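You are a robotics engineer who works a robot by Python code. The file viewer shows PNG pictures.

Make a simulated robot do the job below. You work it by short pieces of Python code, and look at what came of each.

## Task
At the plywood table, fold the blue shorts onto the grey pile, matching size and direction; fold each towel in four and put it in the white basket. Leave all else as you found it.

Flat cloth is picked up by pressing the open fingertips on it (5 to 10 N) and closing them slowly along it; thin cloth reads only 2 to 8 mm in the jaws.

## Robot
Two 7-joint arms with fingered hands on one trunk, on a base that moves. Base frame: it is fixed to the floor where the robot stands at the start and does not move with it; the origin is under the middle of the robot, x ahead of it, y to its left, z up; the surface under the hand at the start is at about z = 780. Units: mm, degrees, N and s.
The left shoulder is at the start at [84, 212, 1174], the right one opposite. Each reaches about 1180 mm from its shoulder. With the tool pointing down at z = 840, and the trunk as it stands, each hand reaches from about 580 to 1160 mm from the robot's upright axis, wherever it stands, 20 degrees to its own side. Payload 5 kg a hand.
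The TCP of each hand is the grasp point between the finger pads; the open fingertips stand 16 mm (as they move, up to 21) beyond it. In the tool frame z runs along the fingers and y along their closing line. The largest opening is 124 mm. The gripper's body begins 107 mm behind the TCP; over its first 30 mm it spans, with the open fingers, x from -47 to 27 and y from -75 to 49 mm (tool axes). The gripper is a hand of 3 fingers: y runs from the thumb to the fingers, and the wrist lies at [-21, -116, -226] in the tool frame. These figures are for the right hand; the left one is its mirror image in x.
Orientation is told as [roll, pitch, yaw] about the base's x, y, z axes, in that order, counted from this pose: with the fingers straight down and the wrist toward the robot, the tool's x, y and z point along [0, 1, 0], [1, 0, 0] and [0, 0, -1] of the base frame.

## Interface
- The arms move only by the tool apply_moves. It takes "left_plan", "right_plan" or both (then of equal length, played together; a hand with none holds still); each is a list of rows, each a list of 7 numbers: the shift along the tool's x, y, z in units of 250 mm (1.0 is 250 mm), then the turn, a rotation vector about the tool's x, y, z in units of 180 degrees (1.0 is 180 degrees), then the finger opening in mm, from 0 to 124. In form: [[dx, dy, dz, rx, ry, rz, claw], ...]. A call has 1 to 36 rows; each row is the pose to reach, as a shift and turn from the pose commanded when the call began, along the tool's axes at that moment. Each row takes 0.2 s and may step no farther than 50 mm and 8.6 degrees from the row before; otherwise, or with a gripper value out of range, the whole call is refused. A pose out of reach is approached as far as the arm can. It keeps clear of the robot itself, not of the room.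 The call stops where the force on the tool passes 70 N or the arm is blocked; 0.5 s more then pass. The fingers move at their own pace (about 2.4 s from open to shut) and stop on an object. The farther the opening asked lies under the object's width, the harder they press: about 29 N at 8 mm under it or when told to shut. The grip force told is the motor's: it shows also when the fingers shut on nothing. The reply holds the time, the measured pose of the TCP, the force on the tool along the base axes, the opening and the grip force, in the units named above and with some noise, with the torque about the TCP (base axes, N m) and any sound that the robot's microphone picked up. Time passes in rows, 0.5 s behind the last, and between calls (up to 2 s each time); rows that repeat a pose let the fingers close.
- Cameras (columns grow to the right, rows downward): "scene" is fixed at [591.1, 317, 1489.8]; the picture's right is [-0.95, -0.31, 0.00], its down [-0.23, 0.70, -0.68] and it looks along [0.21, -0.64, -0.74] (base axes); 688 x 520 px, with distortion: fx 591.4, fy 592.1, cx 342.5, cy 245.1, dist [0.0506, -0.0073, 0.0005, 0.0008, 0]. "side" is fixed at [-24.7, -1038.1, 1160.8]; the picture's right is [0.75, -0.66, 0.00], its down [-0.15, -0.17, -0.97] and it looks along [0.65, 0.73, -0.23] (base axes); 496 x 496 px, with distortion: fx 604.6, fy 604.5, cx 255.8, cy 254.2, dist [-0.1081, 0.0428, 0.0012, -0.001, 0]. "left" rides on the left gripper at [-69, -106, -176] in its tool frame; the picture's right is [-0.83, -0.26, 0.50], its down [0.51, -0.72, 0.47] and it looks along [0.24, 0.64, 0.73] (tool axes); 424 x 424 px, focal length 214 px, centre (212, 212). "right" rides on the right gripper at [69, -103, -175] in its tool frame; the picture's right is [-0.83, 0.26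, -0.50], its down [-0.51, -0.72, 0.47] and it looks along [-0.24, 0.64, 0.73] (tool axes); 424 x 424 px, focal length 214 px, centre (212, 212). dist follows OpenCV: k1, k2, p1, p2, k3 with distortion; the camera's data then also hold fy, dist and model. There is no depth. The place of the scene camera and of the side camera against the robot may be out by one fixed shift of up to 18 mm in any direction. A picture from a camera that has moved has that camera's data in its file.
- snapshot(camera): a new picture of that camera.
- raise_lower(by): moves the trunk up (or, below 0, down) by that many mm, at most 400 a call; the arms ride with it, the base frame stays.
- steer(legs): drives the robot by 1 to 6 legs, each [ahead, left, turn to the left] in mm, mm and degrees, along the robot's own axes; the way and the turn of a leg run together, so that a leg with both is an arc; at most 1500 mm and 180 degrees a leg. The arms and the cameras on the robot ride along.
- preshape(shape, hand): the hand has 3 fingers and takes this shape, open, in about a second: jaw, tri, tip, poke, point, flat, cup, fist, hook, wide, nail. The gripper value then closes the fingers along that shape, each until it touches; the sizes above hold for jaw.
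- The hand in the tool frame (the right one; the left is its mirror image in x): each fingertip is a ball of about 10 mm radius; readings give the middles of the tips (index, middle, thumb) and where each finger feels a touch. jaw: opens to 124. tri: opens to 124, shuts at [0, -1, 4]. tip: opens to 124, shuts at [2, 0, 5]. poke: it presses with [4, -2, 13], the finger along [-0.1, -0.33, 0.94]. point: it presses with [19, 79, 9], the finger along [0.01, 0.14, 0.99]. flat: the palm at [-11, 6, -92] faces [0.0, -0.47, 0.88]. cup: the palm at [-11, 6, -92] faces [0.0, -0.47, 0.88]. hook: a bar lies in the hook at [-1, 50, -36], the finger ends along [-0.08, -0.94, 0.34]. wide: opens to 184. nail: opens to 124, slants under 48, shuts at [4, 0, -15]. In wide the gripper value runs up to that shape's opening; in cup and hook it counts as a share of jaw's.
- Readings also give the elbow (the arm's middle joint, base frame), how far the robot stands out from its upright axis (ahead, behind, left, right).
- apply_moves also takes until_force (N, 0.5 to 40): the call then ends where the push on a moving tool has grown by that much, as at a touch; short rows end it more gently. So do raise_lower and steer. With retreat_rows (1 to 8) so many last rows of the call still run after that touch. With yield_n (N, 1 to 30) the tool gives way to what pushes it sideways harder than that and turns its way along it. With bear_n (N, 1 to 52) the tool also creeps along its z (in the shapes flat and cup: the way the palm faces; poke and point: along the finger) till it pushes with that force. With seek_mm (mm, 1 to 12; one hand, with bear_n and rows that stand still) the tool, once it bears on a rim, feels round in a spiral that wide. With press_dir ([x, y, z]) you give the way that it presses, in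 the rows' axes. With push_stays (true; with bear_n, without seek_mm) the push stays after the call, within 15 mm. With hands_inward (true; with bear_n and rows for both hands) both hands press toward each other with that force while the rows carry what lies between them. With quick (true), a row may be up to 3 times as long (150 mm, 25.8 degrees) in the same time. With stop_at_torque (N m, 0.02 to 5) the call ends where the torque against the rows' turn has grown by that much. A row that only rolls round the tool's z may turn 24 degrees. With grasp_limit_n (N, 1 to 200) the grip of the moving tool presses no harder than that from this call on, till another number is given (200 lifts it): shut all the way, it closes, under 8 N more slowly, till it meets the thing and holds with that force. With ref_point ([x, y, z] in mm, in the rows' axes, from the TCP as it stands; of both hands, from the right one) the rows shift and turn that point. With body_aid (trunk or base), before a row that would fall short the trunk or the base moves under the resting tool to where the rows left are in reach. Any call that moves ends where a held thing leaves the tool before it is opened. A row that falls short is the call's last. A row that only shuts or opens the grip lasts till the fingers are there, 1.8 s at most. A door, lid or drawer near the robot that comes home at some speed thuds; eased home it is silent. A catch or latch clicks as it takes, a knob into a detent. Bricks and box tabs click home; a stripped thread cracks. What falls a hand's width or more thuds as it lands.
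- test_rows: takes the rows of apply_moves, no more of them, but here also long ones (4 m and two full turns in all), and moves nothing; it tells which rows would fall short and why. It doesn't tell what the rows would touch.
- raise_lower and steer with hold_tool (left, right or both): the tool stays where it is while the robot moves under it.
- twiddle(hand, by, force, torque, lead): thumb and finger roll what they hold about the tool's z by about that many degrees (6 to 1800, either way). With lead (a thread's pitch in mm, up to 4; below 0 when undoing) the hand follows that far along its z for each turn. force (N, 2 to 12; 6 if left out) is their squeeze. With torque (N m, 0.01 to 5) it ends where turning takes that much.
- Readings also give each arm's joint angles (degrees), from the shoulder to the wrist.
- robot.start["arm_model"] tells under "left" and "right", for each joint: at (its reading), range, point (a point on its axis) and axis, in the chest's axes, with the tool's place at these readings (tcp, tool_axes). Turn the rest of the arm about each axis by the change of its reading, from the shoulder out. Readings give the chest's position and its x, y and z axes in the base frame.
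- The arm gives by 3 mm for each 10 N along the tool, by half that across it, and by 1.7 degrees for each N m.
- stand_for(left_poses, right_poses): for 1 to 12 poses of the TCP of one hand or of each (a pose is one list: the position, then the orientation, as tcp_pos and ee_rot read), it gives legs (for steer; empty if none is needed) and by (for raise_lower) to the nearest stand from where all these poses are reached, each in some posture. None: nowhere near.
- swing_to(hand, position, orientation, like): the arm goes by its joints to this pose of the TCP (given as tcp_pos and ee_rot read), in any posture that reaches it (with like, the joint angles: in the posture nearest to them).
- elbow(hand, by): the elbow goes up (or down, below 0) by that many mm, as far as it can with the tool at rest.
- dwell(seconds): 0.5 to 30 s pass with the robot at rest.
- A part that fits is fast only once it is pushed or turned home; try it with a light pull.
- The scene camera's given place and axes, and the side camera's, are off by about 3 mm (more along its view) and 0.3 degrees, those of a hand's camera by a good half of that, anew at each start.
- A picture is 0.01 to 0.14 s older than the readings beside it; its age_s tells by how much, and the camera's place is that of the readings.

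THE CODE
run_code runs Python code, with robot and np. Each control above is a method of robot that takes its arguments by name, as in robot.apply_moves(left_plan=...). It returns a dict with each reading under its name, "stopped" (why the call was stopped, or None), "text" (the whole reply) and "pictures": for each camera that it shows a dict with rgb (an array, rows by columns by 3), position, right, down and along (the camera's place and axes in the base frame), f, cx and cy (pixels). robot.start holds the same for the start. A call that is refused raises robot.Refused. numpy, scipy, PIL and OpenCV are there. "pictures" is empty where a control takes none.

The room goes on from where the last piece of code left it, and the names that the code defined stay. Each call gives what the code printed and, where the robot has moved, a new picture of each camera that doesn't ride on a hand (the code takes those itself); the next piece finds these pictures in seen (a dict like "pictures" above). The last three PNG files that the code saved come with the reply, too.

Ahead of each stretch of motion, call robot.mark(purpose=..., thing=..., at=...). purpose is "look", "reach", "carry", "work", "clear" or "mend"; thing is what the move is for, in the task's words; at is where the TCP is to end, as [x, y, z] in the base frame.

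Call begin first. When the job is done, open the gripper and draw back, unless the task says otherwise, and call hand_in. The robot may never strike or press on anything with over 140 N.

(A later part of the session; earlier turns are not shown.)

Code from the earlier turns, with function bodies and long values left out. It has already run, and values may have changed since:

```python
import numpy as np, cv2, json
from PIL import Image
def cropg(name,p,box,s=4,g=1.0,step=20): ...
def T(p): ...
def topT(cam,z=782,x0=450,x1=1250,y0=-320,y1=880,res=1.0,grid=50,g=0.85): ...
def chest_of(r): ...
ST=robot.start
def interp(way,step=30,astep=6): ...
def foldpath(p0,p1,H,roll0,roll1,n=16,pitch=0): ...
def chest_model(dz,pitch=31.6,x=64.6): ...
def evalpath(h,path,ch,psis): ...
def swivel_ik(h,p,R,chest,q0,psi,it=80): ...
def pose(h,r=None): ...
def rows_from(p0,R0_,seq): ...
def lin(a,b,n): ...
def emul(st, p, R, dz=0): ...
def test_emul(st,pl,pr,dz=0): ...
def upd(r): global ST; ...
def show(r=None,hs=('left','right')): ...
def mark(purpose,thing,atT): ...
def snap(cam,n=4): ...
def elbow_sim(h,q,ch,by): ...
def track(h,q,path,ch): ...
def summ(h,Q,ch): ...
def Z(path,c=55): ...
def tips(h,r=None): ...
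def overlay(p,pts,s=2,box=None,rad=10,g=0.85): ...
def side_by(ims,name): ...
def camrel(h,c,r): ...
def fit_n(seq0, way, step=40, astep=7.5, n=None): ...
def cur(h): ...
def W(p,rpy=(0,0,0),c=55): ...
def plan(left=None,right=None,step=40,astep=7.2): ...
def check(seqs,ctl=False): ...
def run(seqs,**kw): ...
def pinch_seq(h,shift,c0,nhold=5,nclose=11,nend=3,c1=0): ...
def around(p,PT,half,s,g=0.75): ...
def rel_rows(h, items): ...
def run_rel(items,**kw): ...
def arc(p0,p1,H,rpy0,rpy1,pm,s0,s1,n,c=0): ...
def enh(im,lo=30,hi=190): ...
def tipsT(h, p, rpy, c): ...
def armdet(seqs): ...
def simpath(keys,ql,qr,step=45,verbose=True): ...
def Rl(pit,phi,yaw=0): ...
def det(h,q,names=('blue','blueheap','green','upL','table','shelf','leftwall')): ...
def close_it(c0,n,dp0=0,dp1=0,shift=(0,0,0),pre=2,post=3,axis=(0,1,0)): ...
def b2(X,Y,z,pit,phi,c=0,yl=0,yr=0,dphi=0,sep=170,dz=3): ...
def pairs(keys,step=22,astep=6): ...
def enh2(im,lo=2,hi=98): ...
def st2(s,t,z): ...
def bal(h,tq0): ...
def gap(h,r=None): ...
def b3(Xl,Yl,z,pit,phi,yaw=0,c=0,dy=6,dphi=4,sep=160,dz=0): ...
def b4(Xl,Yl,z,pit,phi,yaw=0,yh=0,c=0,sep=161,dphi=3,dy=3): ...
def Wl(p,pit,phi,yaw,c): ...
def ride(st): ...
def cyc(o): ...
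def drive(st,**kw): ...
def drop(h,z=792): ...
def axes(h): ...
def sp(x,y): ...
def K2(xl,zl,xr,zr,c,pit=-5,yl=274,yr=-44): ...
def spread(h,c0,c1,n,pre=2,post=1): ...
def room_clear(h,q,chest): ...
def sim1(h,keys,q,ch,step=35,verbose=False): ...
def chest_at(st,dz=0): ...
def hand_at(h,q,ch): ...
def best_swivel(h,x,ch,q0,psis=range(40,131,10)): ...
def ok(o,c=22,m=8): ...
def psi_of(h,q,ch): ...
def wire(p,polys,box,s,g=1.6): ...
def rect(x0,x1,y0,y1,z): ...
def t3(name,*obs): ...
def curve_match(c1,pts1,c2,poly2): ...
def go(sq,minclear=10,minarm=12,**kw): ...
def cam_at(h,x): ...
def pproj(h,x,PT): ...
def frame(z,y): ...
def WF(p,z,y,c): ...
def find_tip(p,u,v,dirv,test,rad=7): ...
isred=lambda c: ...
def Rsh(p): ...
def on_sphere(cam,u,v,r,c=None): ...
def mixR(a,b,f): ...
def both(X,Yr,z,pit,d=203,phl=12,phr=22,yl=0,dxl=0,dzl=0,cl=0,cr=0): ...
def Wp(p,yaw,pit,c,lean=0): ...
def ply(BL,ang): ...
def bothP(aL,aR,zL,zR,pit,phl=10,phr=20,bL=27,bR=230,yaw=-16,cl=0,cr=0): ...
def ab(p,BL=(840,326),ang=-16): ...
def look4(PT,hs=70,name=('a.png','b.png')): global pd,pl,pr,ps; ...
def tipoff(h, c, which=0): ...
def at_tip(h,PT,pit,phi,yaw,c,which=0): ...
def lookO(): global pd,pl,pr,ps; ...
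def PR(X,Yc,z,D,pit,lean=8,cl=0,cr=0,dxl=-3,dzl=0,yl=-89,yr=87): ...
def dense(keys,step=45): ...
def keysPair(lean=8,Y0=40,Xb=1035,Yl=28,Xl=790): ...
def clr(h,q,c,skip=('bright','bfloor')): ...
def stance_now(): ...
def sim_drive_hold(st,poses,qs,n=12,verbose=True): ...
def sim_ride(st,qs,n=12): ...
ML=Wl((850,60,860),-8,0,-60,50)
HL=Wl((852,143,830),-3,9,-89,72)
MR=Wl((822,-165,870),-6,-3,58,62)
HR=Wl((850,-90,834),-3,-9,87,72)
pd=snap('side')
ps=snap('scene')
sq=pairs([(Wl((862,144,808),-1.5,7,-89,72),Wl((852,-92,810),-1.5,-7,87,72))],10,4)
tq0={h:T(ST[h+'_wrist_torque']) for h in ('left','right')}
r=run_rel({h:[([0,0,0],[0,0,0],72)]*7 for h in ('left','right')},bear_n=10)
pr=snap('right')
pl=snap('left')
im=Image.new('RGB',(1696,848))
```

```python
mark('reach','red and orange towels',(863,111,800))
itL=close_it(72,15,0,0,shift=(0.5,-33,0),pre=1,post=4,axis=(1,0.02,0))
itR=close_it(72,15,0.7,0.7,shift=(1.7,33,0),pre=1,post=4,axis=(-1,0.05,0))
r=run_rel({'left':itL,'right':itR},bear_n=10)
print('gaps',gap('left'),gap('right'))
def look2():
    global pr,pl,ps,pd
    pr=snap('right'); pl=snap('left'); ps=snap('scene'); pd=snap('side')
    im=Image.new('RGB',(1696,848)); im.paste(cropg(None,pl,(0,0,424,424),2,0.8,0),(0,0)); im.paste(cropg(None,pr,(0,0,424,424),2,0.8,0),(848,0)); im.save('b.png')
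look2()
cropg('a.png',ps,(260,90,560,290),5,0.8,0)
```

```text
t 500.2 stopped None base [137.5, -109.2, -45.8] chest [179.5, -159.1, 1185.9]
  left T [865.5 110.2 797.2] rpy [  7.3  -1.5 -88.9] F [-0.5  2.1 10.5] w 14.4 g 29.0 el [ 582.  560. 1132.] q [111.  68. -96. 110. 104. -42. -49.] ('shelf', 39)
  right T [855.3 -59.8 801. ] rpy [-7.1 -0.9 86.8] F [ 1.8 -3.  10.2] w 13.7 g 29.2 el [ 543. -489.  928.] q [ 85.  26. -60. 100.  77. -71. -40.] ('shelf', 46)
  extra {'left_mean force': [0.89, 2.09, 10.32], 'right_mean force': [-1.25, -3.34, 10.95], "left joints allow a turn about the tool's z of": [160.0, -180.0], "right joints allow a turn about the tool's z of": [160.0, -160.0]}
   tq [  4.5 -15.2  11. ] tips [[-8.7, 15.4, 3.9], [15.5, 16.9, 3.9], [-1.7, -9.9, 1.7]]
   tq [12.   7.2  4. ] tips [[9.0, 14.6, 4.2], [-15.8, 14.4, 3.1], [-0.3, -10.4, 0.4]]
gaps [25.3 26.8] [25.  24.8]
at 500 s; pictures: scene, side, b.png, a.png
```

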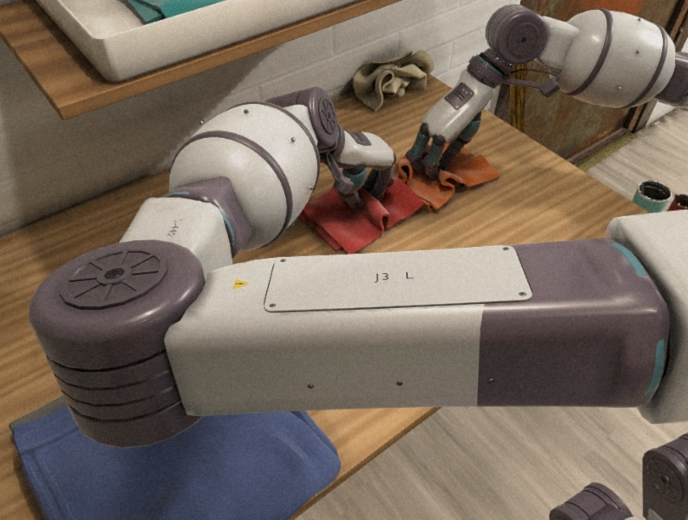

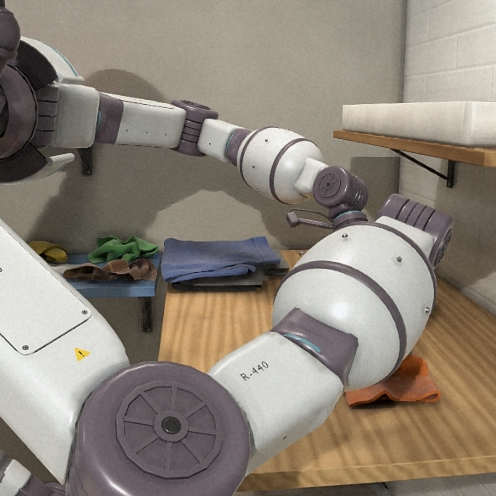

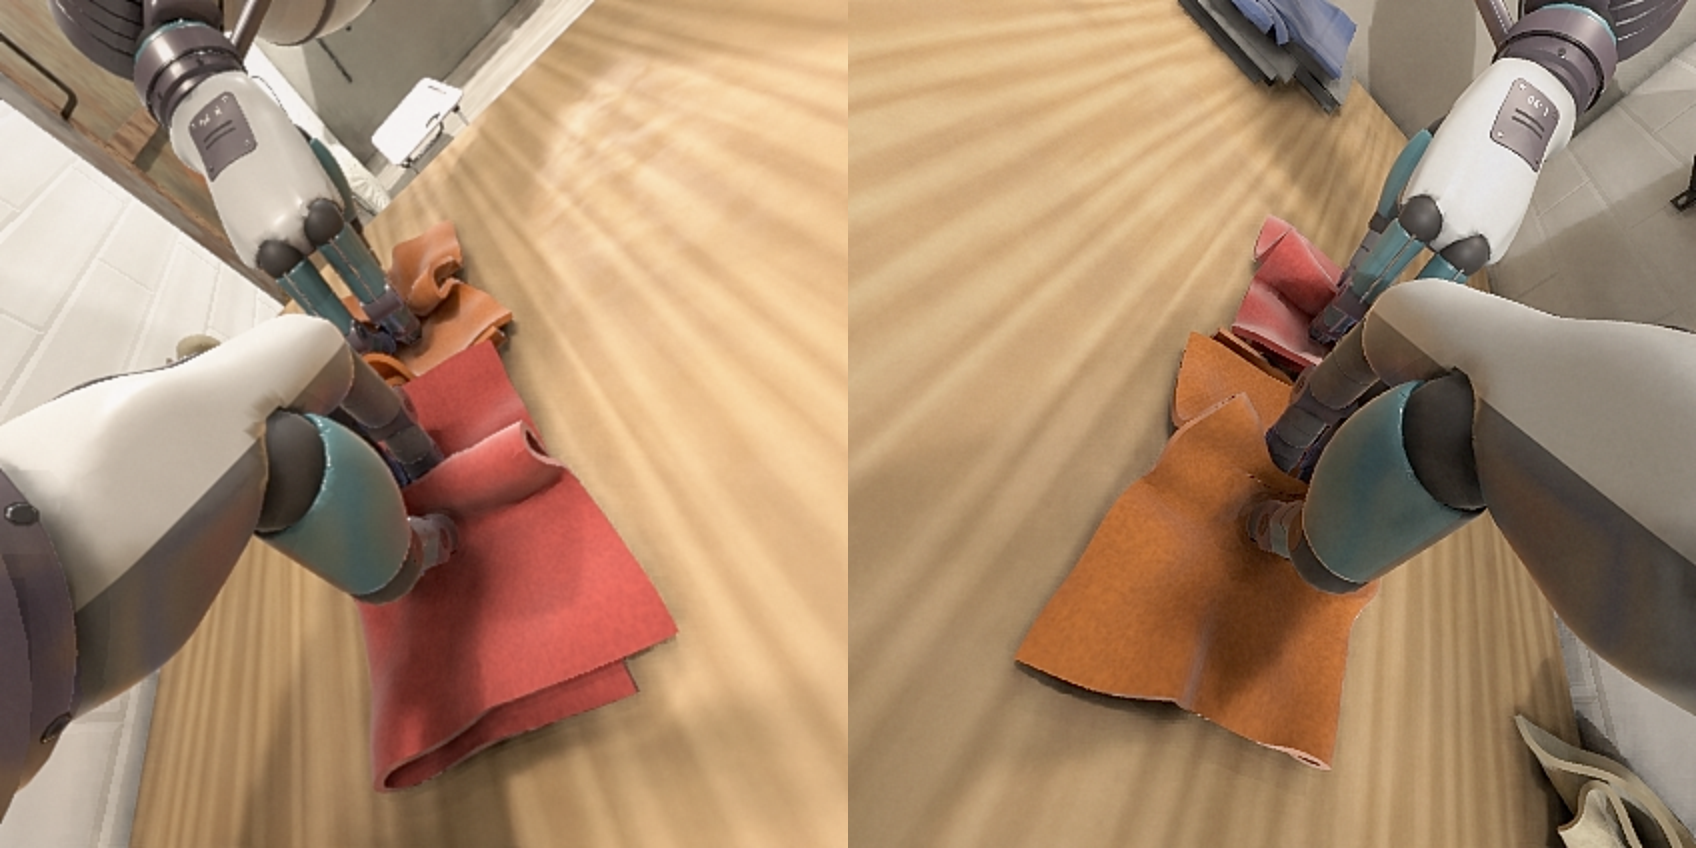

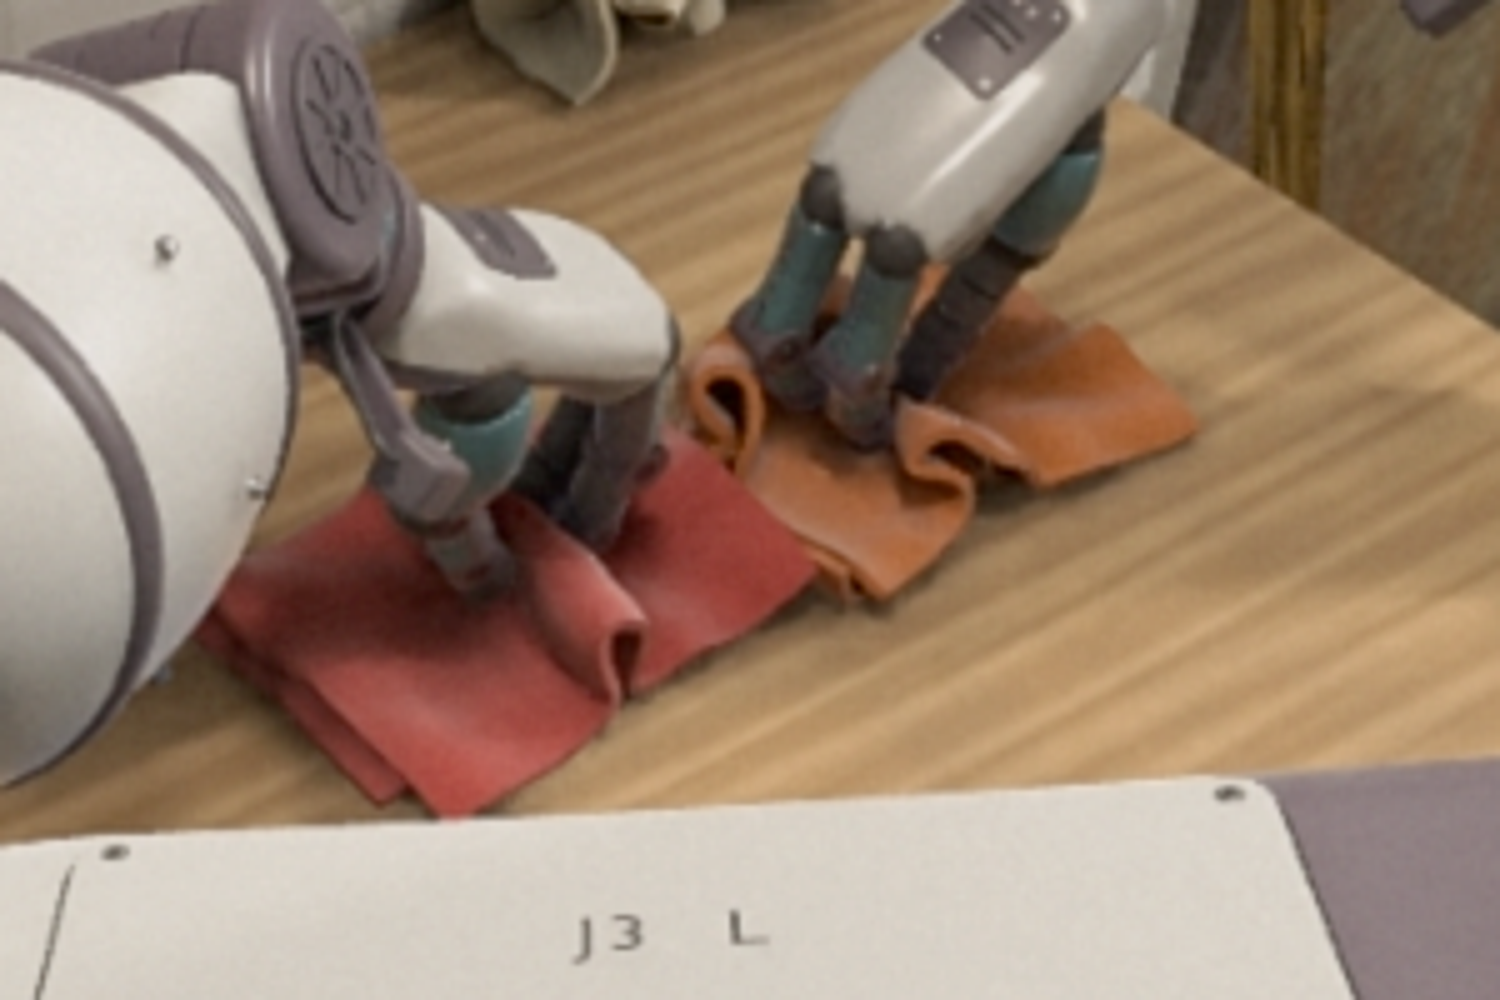

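```python
def PR(X,Yc,z,D,pit,lean=7,cl=0,cr=0,dxl=3,dzl=0,yl=-89,yr=87):
    return (Wl((X+dxl,Yc+D/2,z+dzl),pit,lean,yl,cl),Wl((X,Yc-D/2,z),pit,-lean,yr,cr))
mark('carry','red and orange towels',(815,-10,935))
keys=[PR(853,25,825,155,-7,dxl=8,dzl=-2),PR(843,18,865,125,-17,dxl=6),PR(828,0,905,105,-26,dxl=4),PR(812,-25,945,100,-28,dxl=3)]
sq=pairs(keys,16,4.5)
check(sq)
```

```text
left 14 err 0 margin 24 ('shelf', 27) at 3 end q [108.  74. -85. 120. 131. -31. -62.] el [ 542.  587. 1138.]
right 14 err 0 margin 34 ('shelf', 45) at 0 end q [ 78.  34. -44. 110.  98. -62. -45.] el [ 480. -538.  911.]
arms 17
at 500 s; pictures: none, as the robot has not moved
```

```python
r=go(sq,minclear=20,minarm=10)
print('gaps',gap('left'),gap('right'))
look2()
cropg('a.png',ps,(300,50,600,270),5,0.8,0)
cropg('c.png',pd,(250,180,496,440),5,0.8,0)
```

```text
left 14 err 0 margin 24 ('shelf', 27) at 3 end q [108.  74. -85. 120. 131. -31. -62.] el [ 542.  587. 1138.]
right 14 err 0 margin 34 ('shelf', 45) at 0 end q [ 78.  34. -44. 110.  98. -62. -45.] el [ 480. -538.  911.]
arms 17
t 503.7 stopped None base [137.4, -109.2, -45.8] chest [180.6, -160.3, 1185.9]
  left T [815.   23.9 939.8] rpy [  6.7 -28.  -89. ] F [-0.3 -1.3 -0.9] w 11.8 g 28.9 el [ 544.  586. 1134.] q [106.  73. -85. 120. 131. -31. -62.] ('shelf', 38)
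  right T [812.1 -74.6 939.5] rpy [ -7.  -27.7  87.4] F [ 0.1 -0.   0.1] w 11.1 g 28.9 el [ 481. -539.  910.] q [ 78.  34. -44. 110.  99. -63. -45.] ('shelf', 88)
  extra {"left joints allow a turn about the tool's z of": [160.0, -10.0], "right joints allow a turn about the tool's z of": [180.0, -150.0]}
gaps [25.  23.5] [24.2 22.4]
at 505 s; pictures: scene, side, b.png, a.png, c.png
```

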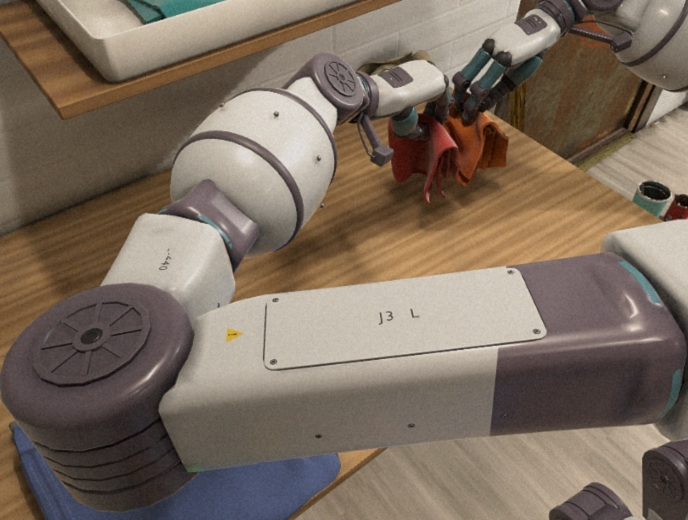

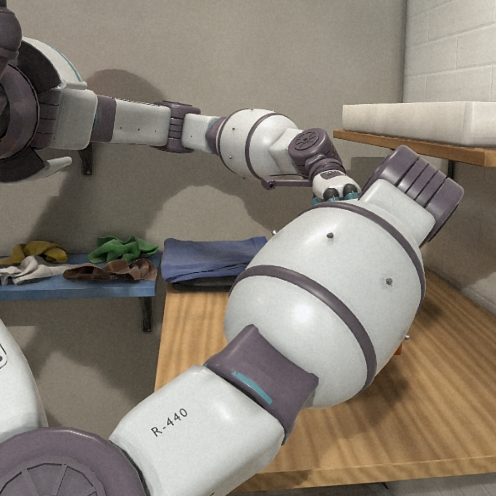

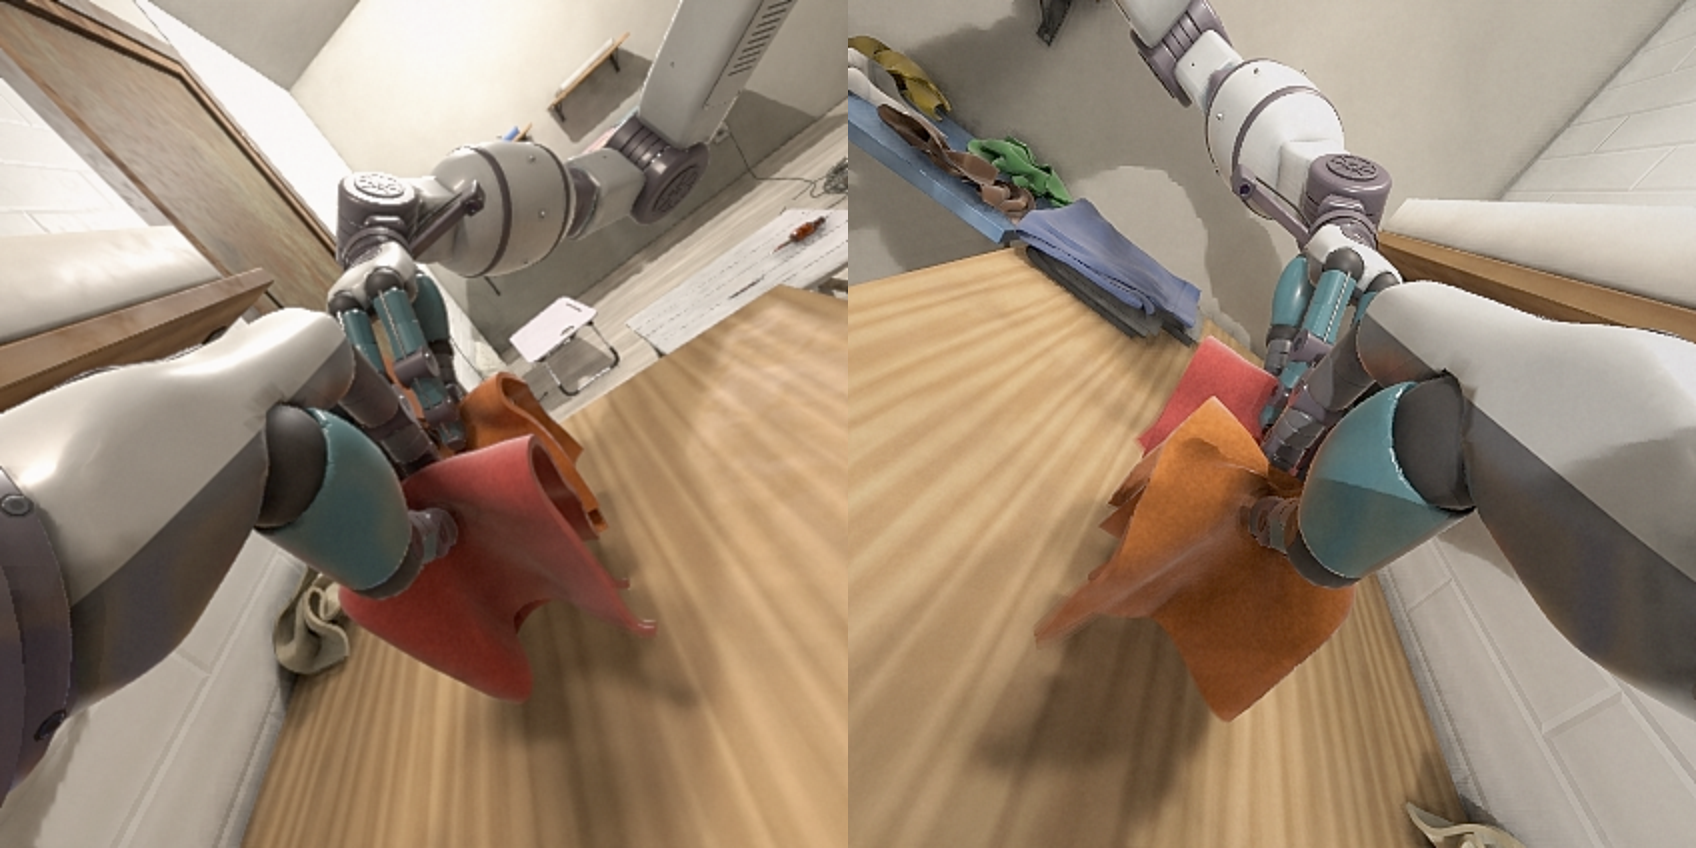

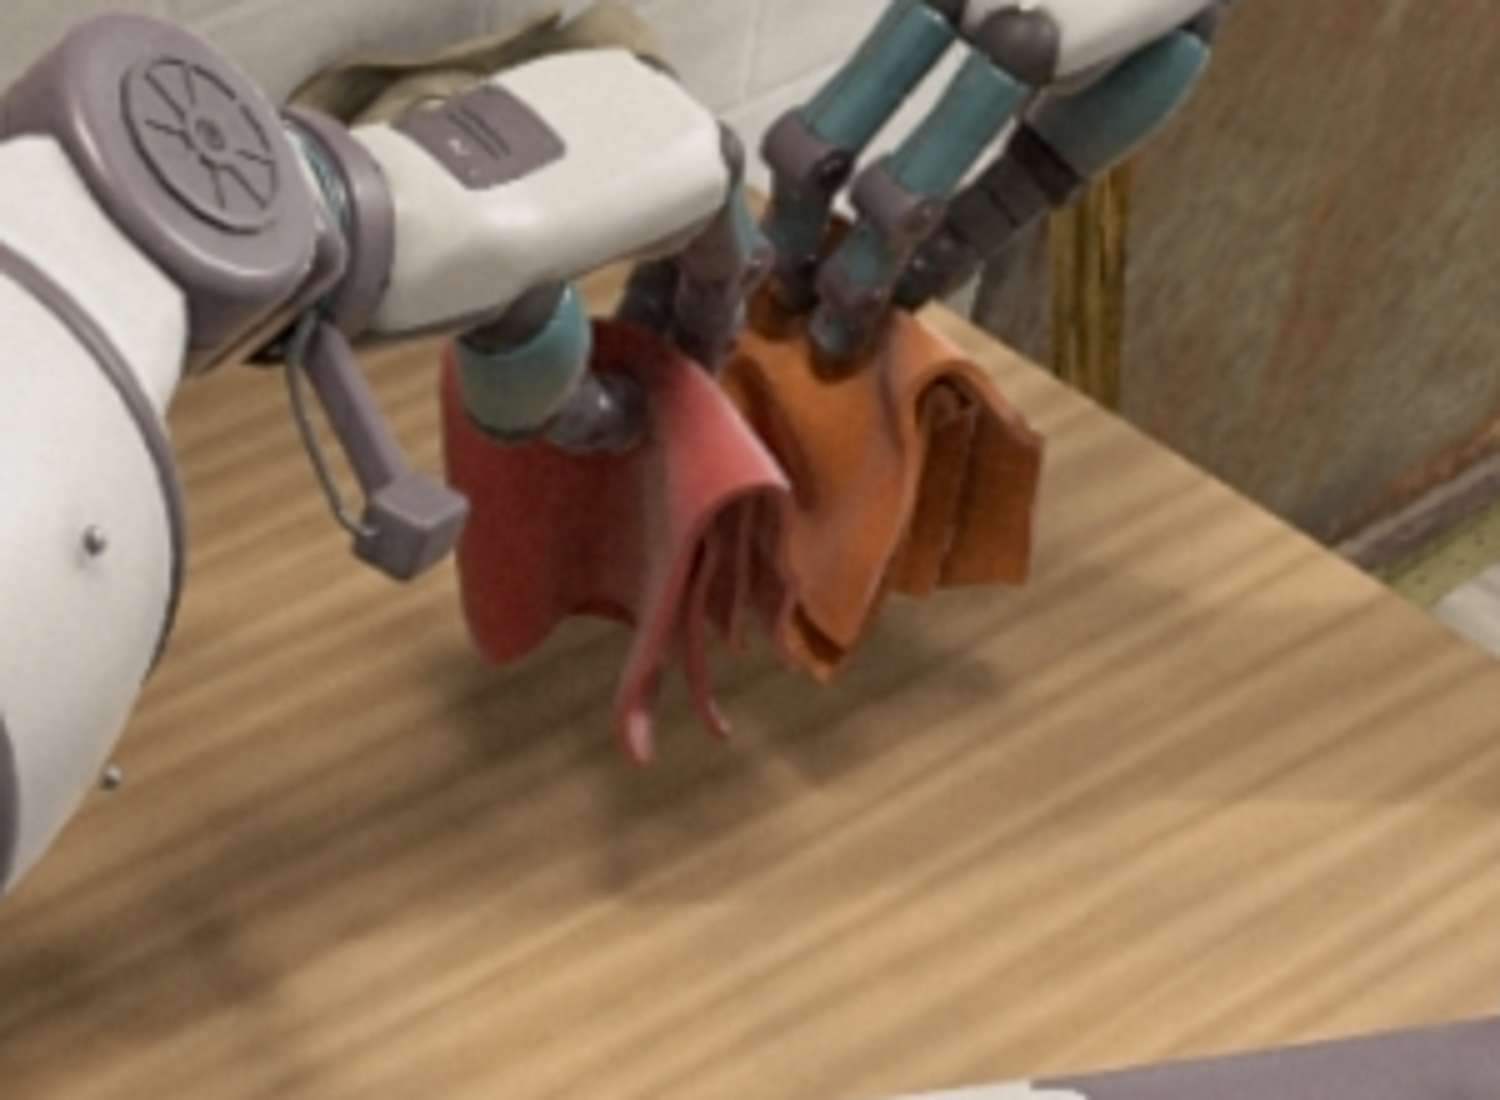

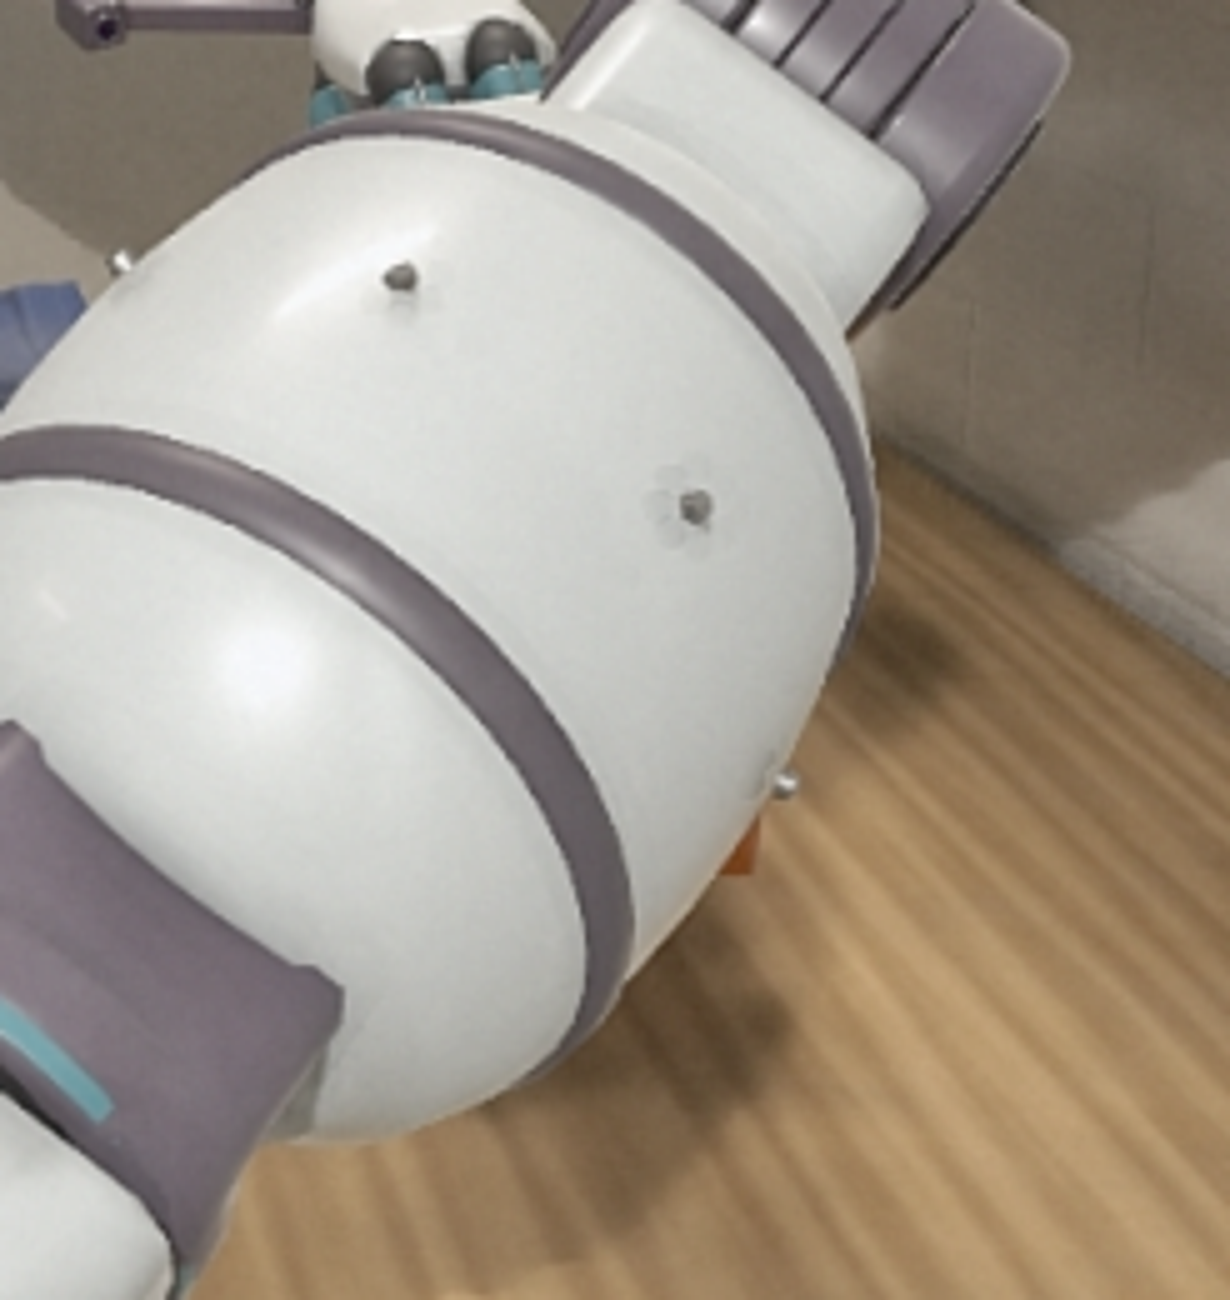

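```python
t3('red outer front',(ps,428,201),(pl,325,314))
t3('red outer front ply2',(ps,444,197),(pl,312,291))
t3('red outer back',(ps,399.4,182),(pl,260,350))
t3('orange outer front',(ps,505,166.5),(pr,95,324))
t3('orange outer back',(pd,400.5,355),(pr,190,360))
t3('red ridge front',(ps,457,147),(pl,267,218))
t3('orange ridge front',(ps,492,122),(pr,183,199))
t3('orange inner front',(ps,465,186),(pl,301,264))
cropg('a.png',pl,(160,170,350,370),6,0.7,20); cropg('b.png',pr,(70,150,270,380),6,0.7,20); cropg('c.png',ps,(375,95,525,215),9,0.7,10)
```

```text
red outer front [750.  82. 879.] [[np.float64(0.2), np.float64(-0.2)], [np.float64(0.3), np.float64(0.8)]]
red outer front ply2 [756.  40. 858.] [[np.float64(-0.1), np.float64(0.1)], [np.float64(-0.1), np.float64(-0.1)]]
red outer back [812.  87. 876.] [[np.float64(-0.1), np.float64(0.0)], [np.float64(-0.0), np.float64(-0.1)]]
orange outer front [ 760. -112.  840.] [[np.float64(0.8), np.float64(0.7)], [np.float64(2.2), np.float64(-0.2)]]
orange outer back [ 866. -111.  836.] [[np.float64(-0.5), np.float64(0.4)], [np.float64(0.9), np.float64(0.0)]]
red ridge front [748.  39. 956.] [[np.float64(0.0), np.float64(3.3)], [np.float64(-5.4), np.float64(-2.4)]]
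orange ridge front [762. -49. 958.] [[np.float64(0.2), np.float64(0.3)], [np.float64(0.5), np.float64(-0.0)]]
orange inner front [757.  -8. 853.] [[np.float64(-0.6), np.float64(1.2)], [np.float64(-1.4), np.float64(-1.4)]]
at 505 s; pictures: a.png, b.png, c.png
```

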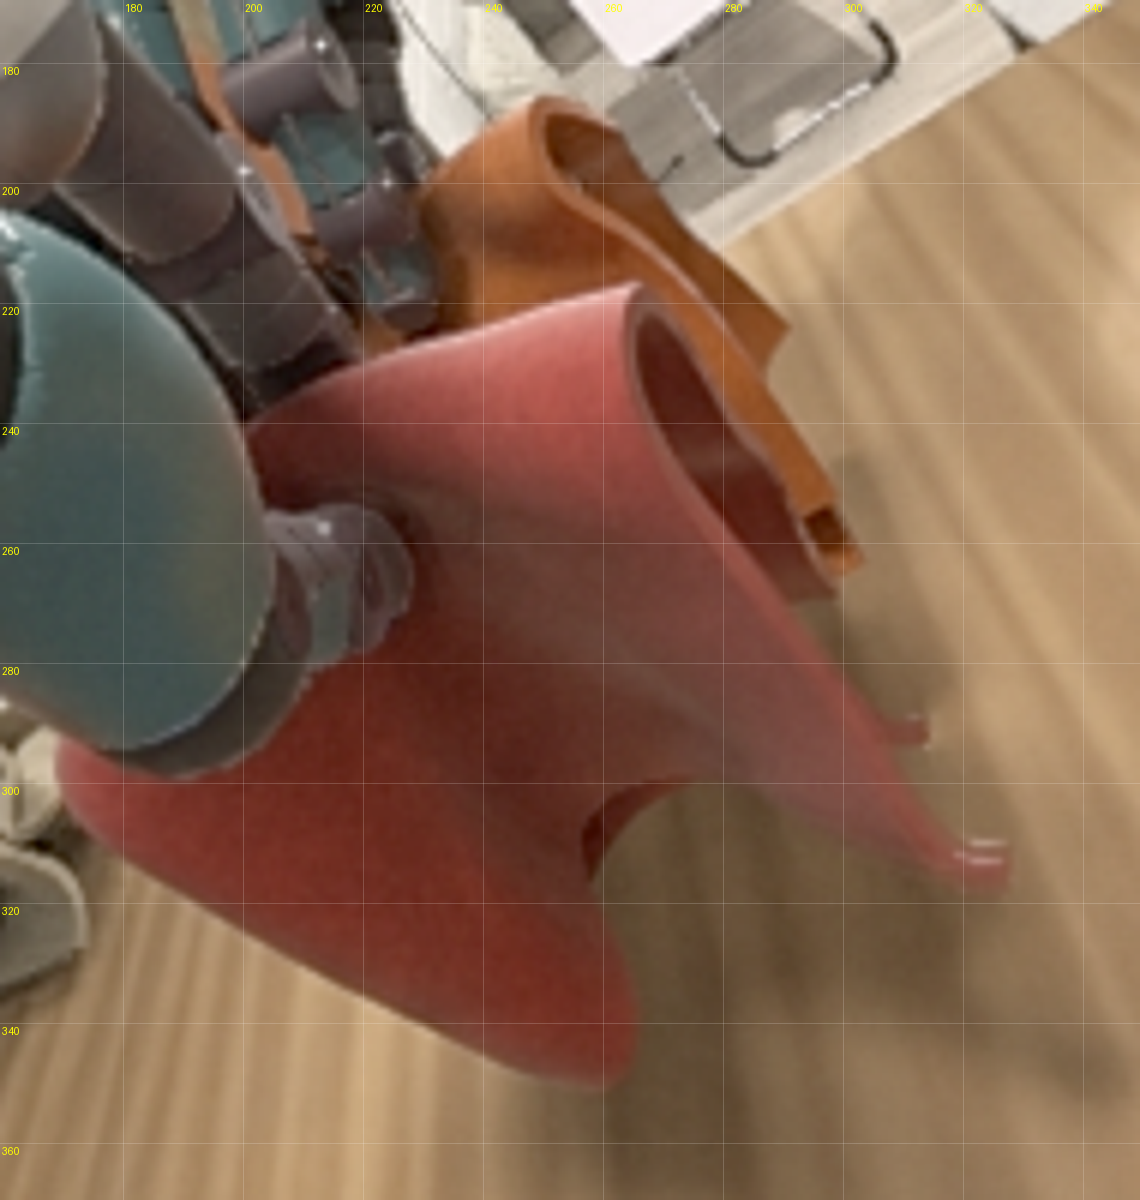

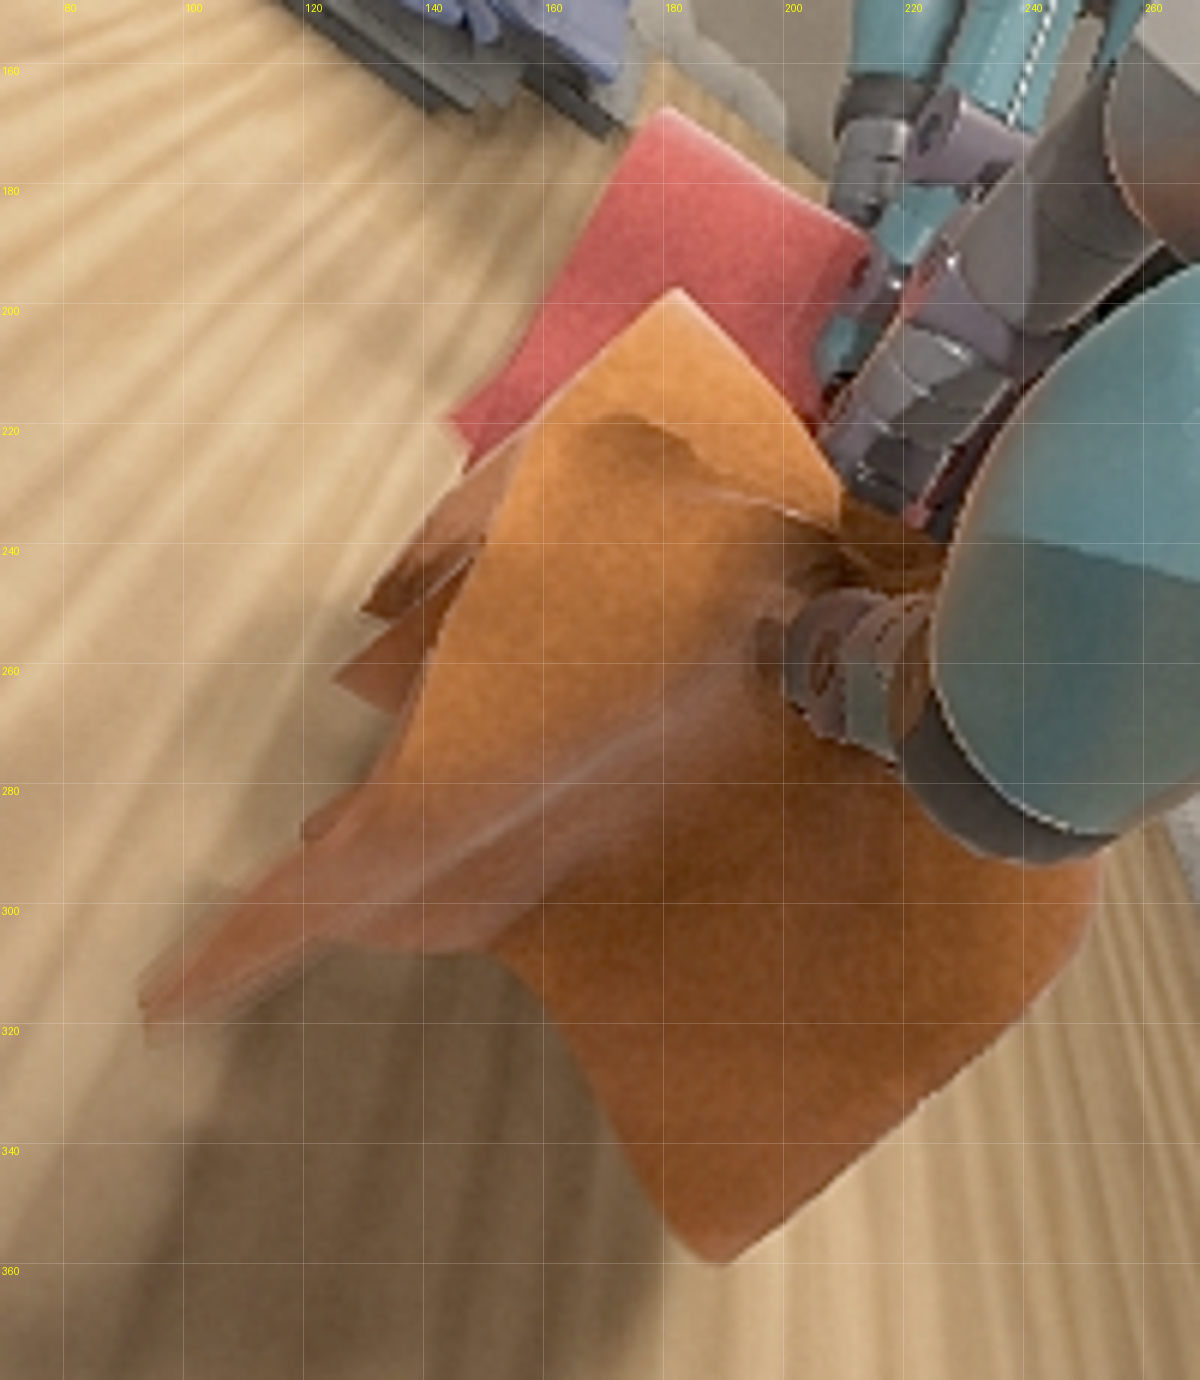

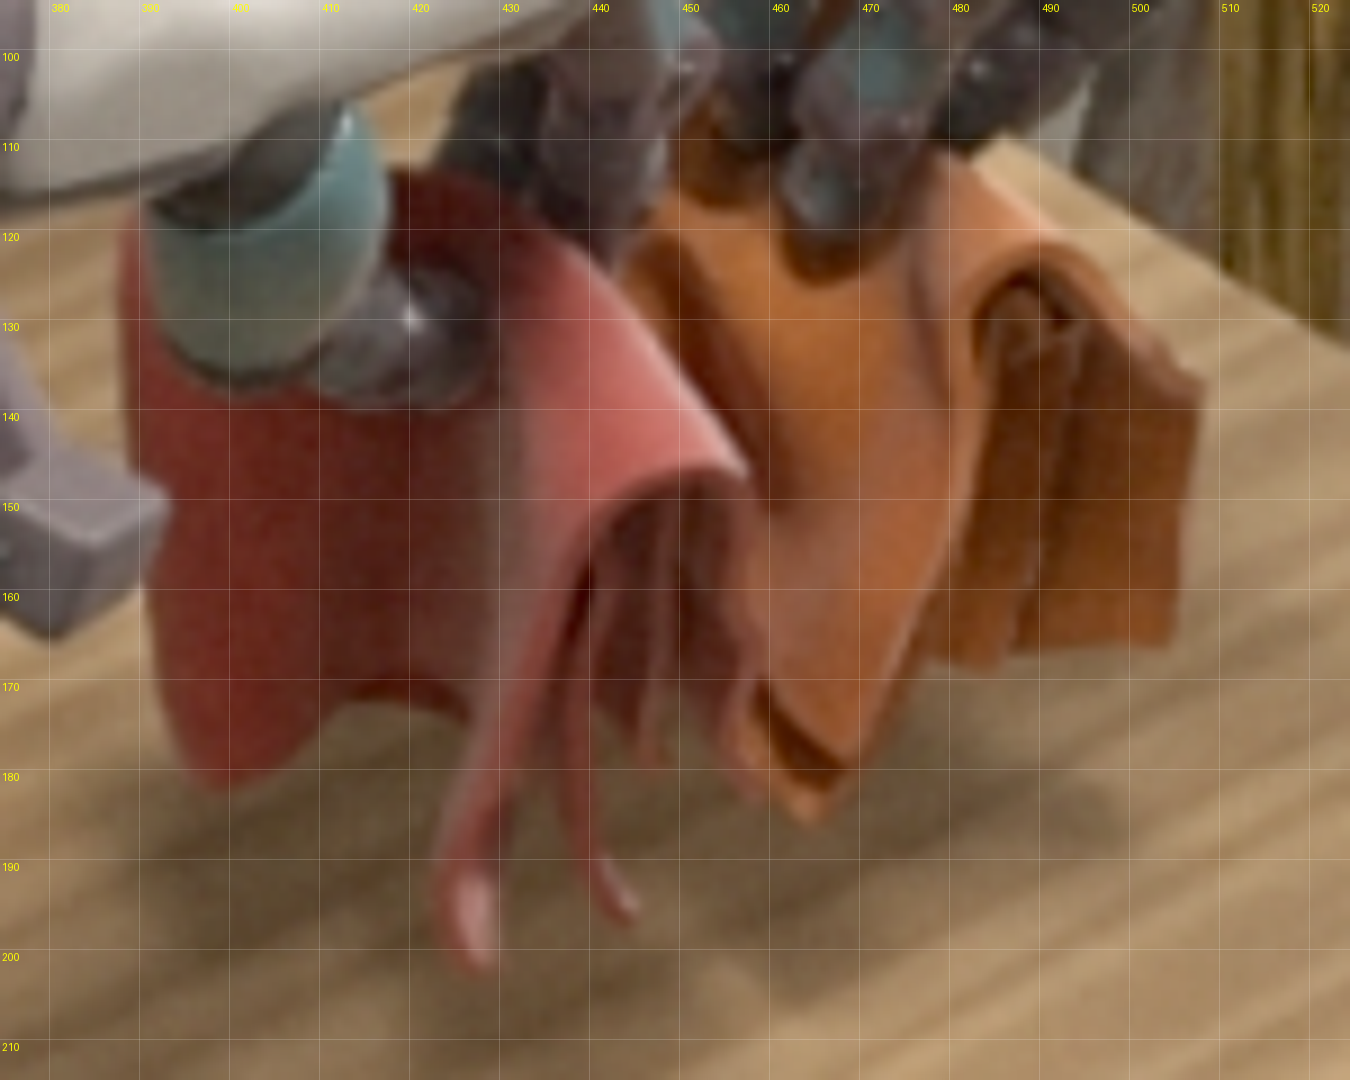

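```python
ch=chest_of(ST); FL=1135; Y0=38
def LRp(Yl,zl,Yr,zr,pl_=-28,pr_=-28,X=1035,cl=0,cr=0): return (Wl((X+6,Yl,zl),pl_,7,-89,cl),Wl((X,Yr,zr),pr_,-7,87,cr))
carry=[PR(803,-45,1030,100,-28),PR(803,-45,1200,100,-28),PR(830,-25,1300,100,-28),PR(900,30,1335,100,-28),PR(1000,110,1320,100,-28,dxl=5),LRp(Y0+150,1292,Y0+50,1275)]
lay=[LRp(Y0+130,1268,Y0+28,1234),LRp(Y0+85,1258,Y0-18,1220),LRp(Y0+45,1250,Y0-55,1203,-28,-24),LRp(Y0+15,1243,Y0-85,1178,-28,-18),
     LRp(Y0+15,1243,Y0-115,1215,-28,-12,cr=45),LRp(Y0-30,1245,Y0-170,1290,-28,-12,cr=45),
     LRp(Y0-5,1225,Y0-170,1290,-28,-12,cr=45),LRp(Y0+50,1205,Y0-170,1290,-28,-12,cr=45),LRp(Y0+88,1175,Y0-170,1290,-25,-12,cr=45),LRp(Y0+130,1215,Y0-170,1290,-20,-12,cl=45,cr=45)]
QL,QR=simpath([(cur('left'),cur('right'))]+carry+lay,ST['left_joint angles'],ST['right_joint angles'],step=30)
```

```text
L 0 margin 21 ('bfront', 16) at 38 end q [130.  57. -76.  72. 134. -77. -61.] el [ 646.  501. 1226.]
 R 0 margin 22 ('bright', 13) at 28 end q [127.  12. -48.  50. 104. -93. -53.] el [ 665. -395. 1244.]
 arms 15 keys [0, 3, 8, 11, 14, 18, 20, 22, 24, 26, 28, 30, 32, 34, 36, 38, 40]
    [815.  24. 940.] [ 544.  586. 1134.] ('shelf', 38) [ 481. -538.  910.] ('shelf', 88) [ 78.  34. -44. 110.  98. -63. -45.]
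    [ 806.    5. 1030.] [ 552.  583. 1162.] ('bfront', 48) [ 499. -555.  951.] ('shelf', 74) [ 84.  35. -41. 112. 102. -66. -38.]
    [ 806.    5. 1200.] [ 569.  570. 1212.] ('upL', 65) [ 564. -544. 1047.] ('bright', 107) [100.  32. -38. 108. 108. -72. -27.]
    [ 833.   25. 1300.] [ 590.  551. 1243.] ('upL', 86) [ 611. -507. 1121.] ('bright', 149) [111.  26. -38.  98. 109. -76. -25.]
    [ 903.   80. 1335.] [ 606.  536. 1250.] ('upL', 103) [ 653. -439. 1166.] ('bfront', 158) [117.  17. -41.  84. 107. -77. -29.]
    [1005.  160. 1320.] [ 635.  509. 1248.] ('bfront', 112) [ 685. -340. 1199.] ('bright', 108) [121.   4. -45.  62. 104. -75. -40.]
    [1041.  188. 1292.] [ 647.  498. 1241.] ('backwall', 81) [ 691. -308. 1187.] ('bright', 62) [120.   0. -46.  56. 103. -73. -45.]
    [1041.  168. 1268.] [ 647.  500. 1230.] ('bfront', 69) [ 687. -331. 1153.] ('bright', 45) [116.   3. -46.  60. 103. -73. -46.]
    [1041.  123. 1258.] [ 657.  490. 1227.] ('bfront', 61) [ 679. -361. 1138.] ('bright', 64) [114.   7. -45.  62. 104. -75. -48.]
    [1041.   83. 1250.] [ 667.  478. 1226.] ('bfront', 55) [ 674. -380. 1139.] ('bright', 40) [114.   9. -46.  63. 104. -78. -49.]
    [1041.   53. 1243.] [ 675.  468. 1225.] ('bfront', 50) [ 670. -394. 1143.] ('bright', 13) [115.  11. -48.  63. 102. -81. -50.]
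    [1041.   53. 1243.] [ 675.  468. 1225.] ('bfront', 50) [ 671. -392. 1188.] ('bright', 56) [120.  11. -50.  59. 101. -87. -50.]
    [1041.    8. 1245.] [ 689.  448. 1230.] ('bfront', 51) [ 665. -395. 1244.] ('backwall', 92) [127.  12. -48.  50. 104. -93. -53.]
    [1041.   33. 1225.] [ 679.  463. 1218.] ('bfront', 37) [ 665. -395. 1244.] ('backwall', 92) [127.  12. -48.  50. 104. -93. -53.]
    [1041.   88. 1205.] [ 659.  489. 1206.] ('bfront', 25) [ 665. -395. 1244.] ('backwall', 92) [127.  12. -48.  50. 104. -93. -53.]
    [1041.  126. 1175.] [ 647.  504. 1199.] ('bfront', 16) [ 665. -395. 1244.] ('backwall', 92) [127.  12. -48.  50. 104. -93. -53.]
    [1041.  168. 1215.] [ 646.  501. 1226.] ('bfront', 54) [ 665. -395. 1244.] ('backwall', 92) [127.  12. -48.  50. 104. -93. -53.]
at 505 s; pictures: none, as the robot has not moved
```

```python
mark('carry','red and orange towels',(1035,Y0+50,1275))
sq=plan(left=[k[0] for k in carry],right=[k[1] for k in carry],step=30)
r=go(sq,minclear=25,minarm=10)
print('gaps',gap('left'),gap('right'))
look2()
cropg('a.png',ps,(0,0,460,160),3,0.8,0)
cropg('c.png',pd,(250,0,496,200),6,0.8,0)
```

```text
left 27 err 0 margin 21 ('shelf', 37) at 0 end q [132.  57. -72.  66. 140. -80. -61.] el [ 647.  498. 1240.]
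right 27 err 0 margin 23 ('bright', 62) at 26 end q [120.   0. -46.  56. 103. -73. -45.] el [ 691. -308. 1187.]
arms 11
t 511.0 stopped None base [137.5, -109.2, -45.8] chest [180.6, -160.2, 1185.9]
  left T [1041.2  188.5 1291.6] rpy [  6.7 -27.9 -88.9] F [ 0.  -1.9 -0.9] w 11.8 g 29.0 el [ 648.  498. 1242.] q [133.  57. -73.  66. 140. -80. -61.] ('backwall', 80)
  right T [1036.1   86.4 1275.4] rpy [ -7.1 -28.2  87. ] F [ 0.5 -0.4  0.3] w 11.1 g 28.9 el [ 691. -307. 1186.] q [120.   0. -45.  56. 103. -74. -46.] ('bright', 62)
  extra {"left joints allow a turn about the tool's z of": [50.0, -220.0], "right joints allow a turn about the tool's z of": [180.0, -30.0]}
gaps [25.  23.5] [24.2 22.4]
at 512 s; pictures: scene, side, b.png, a.png, c.png
```

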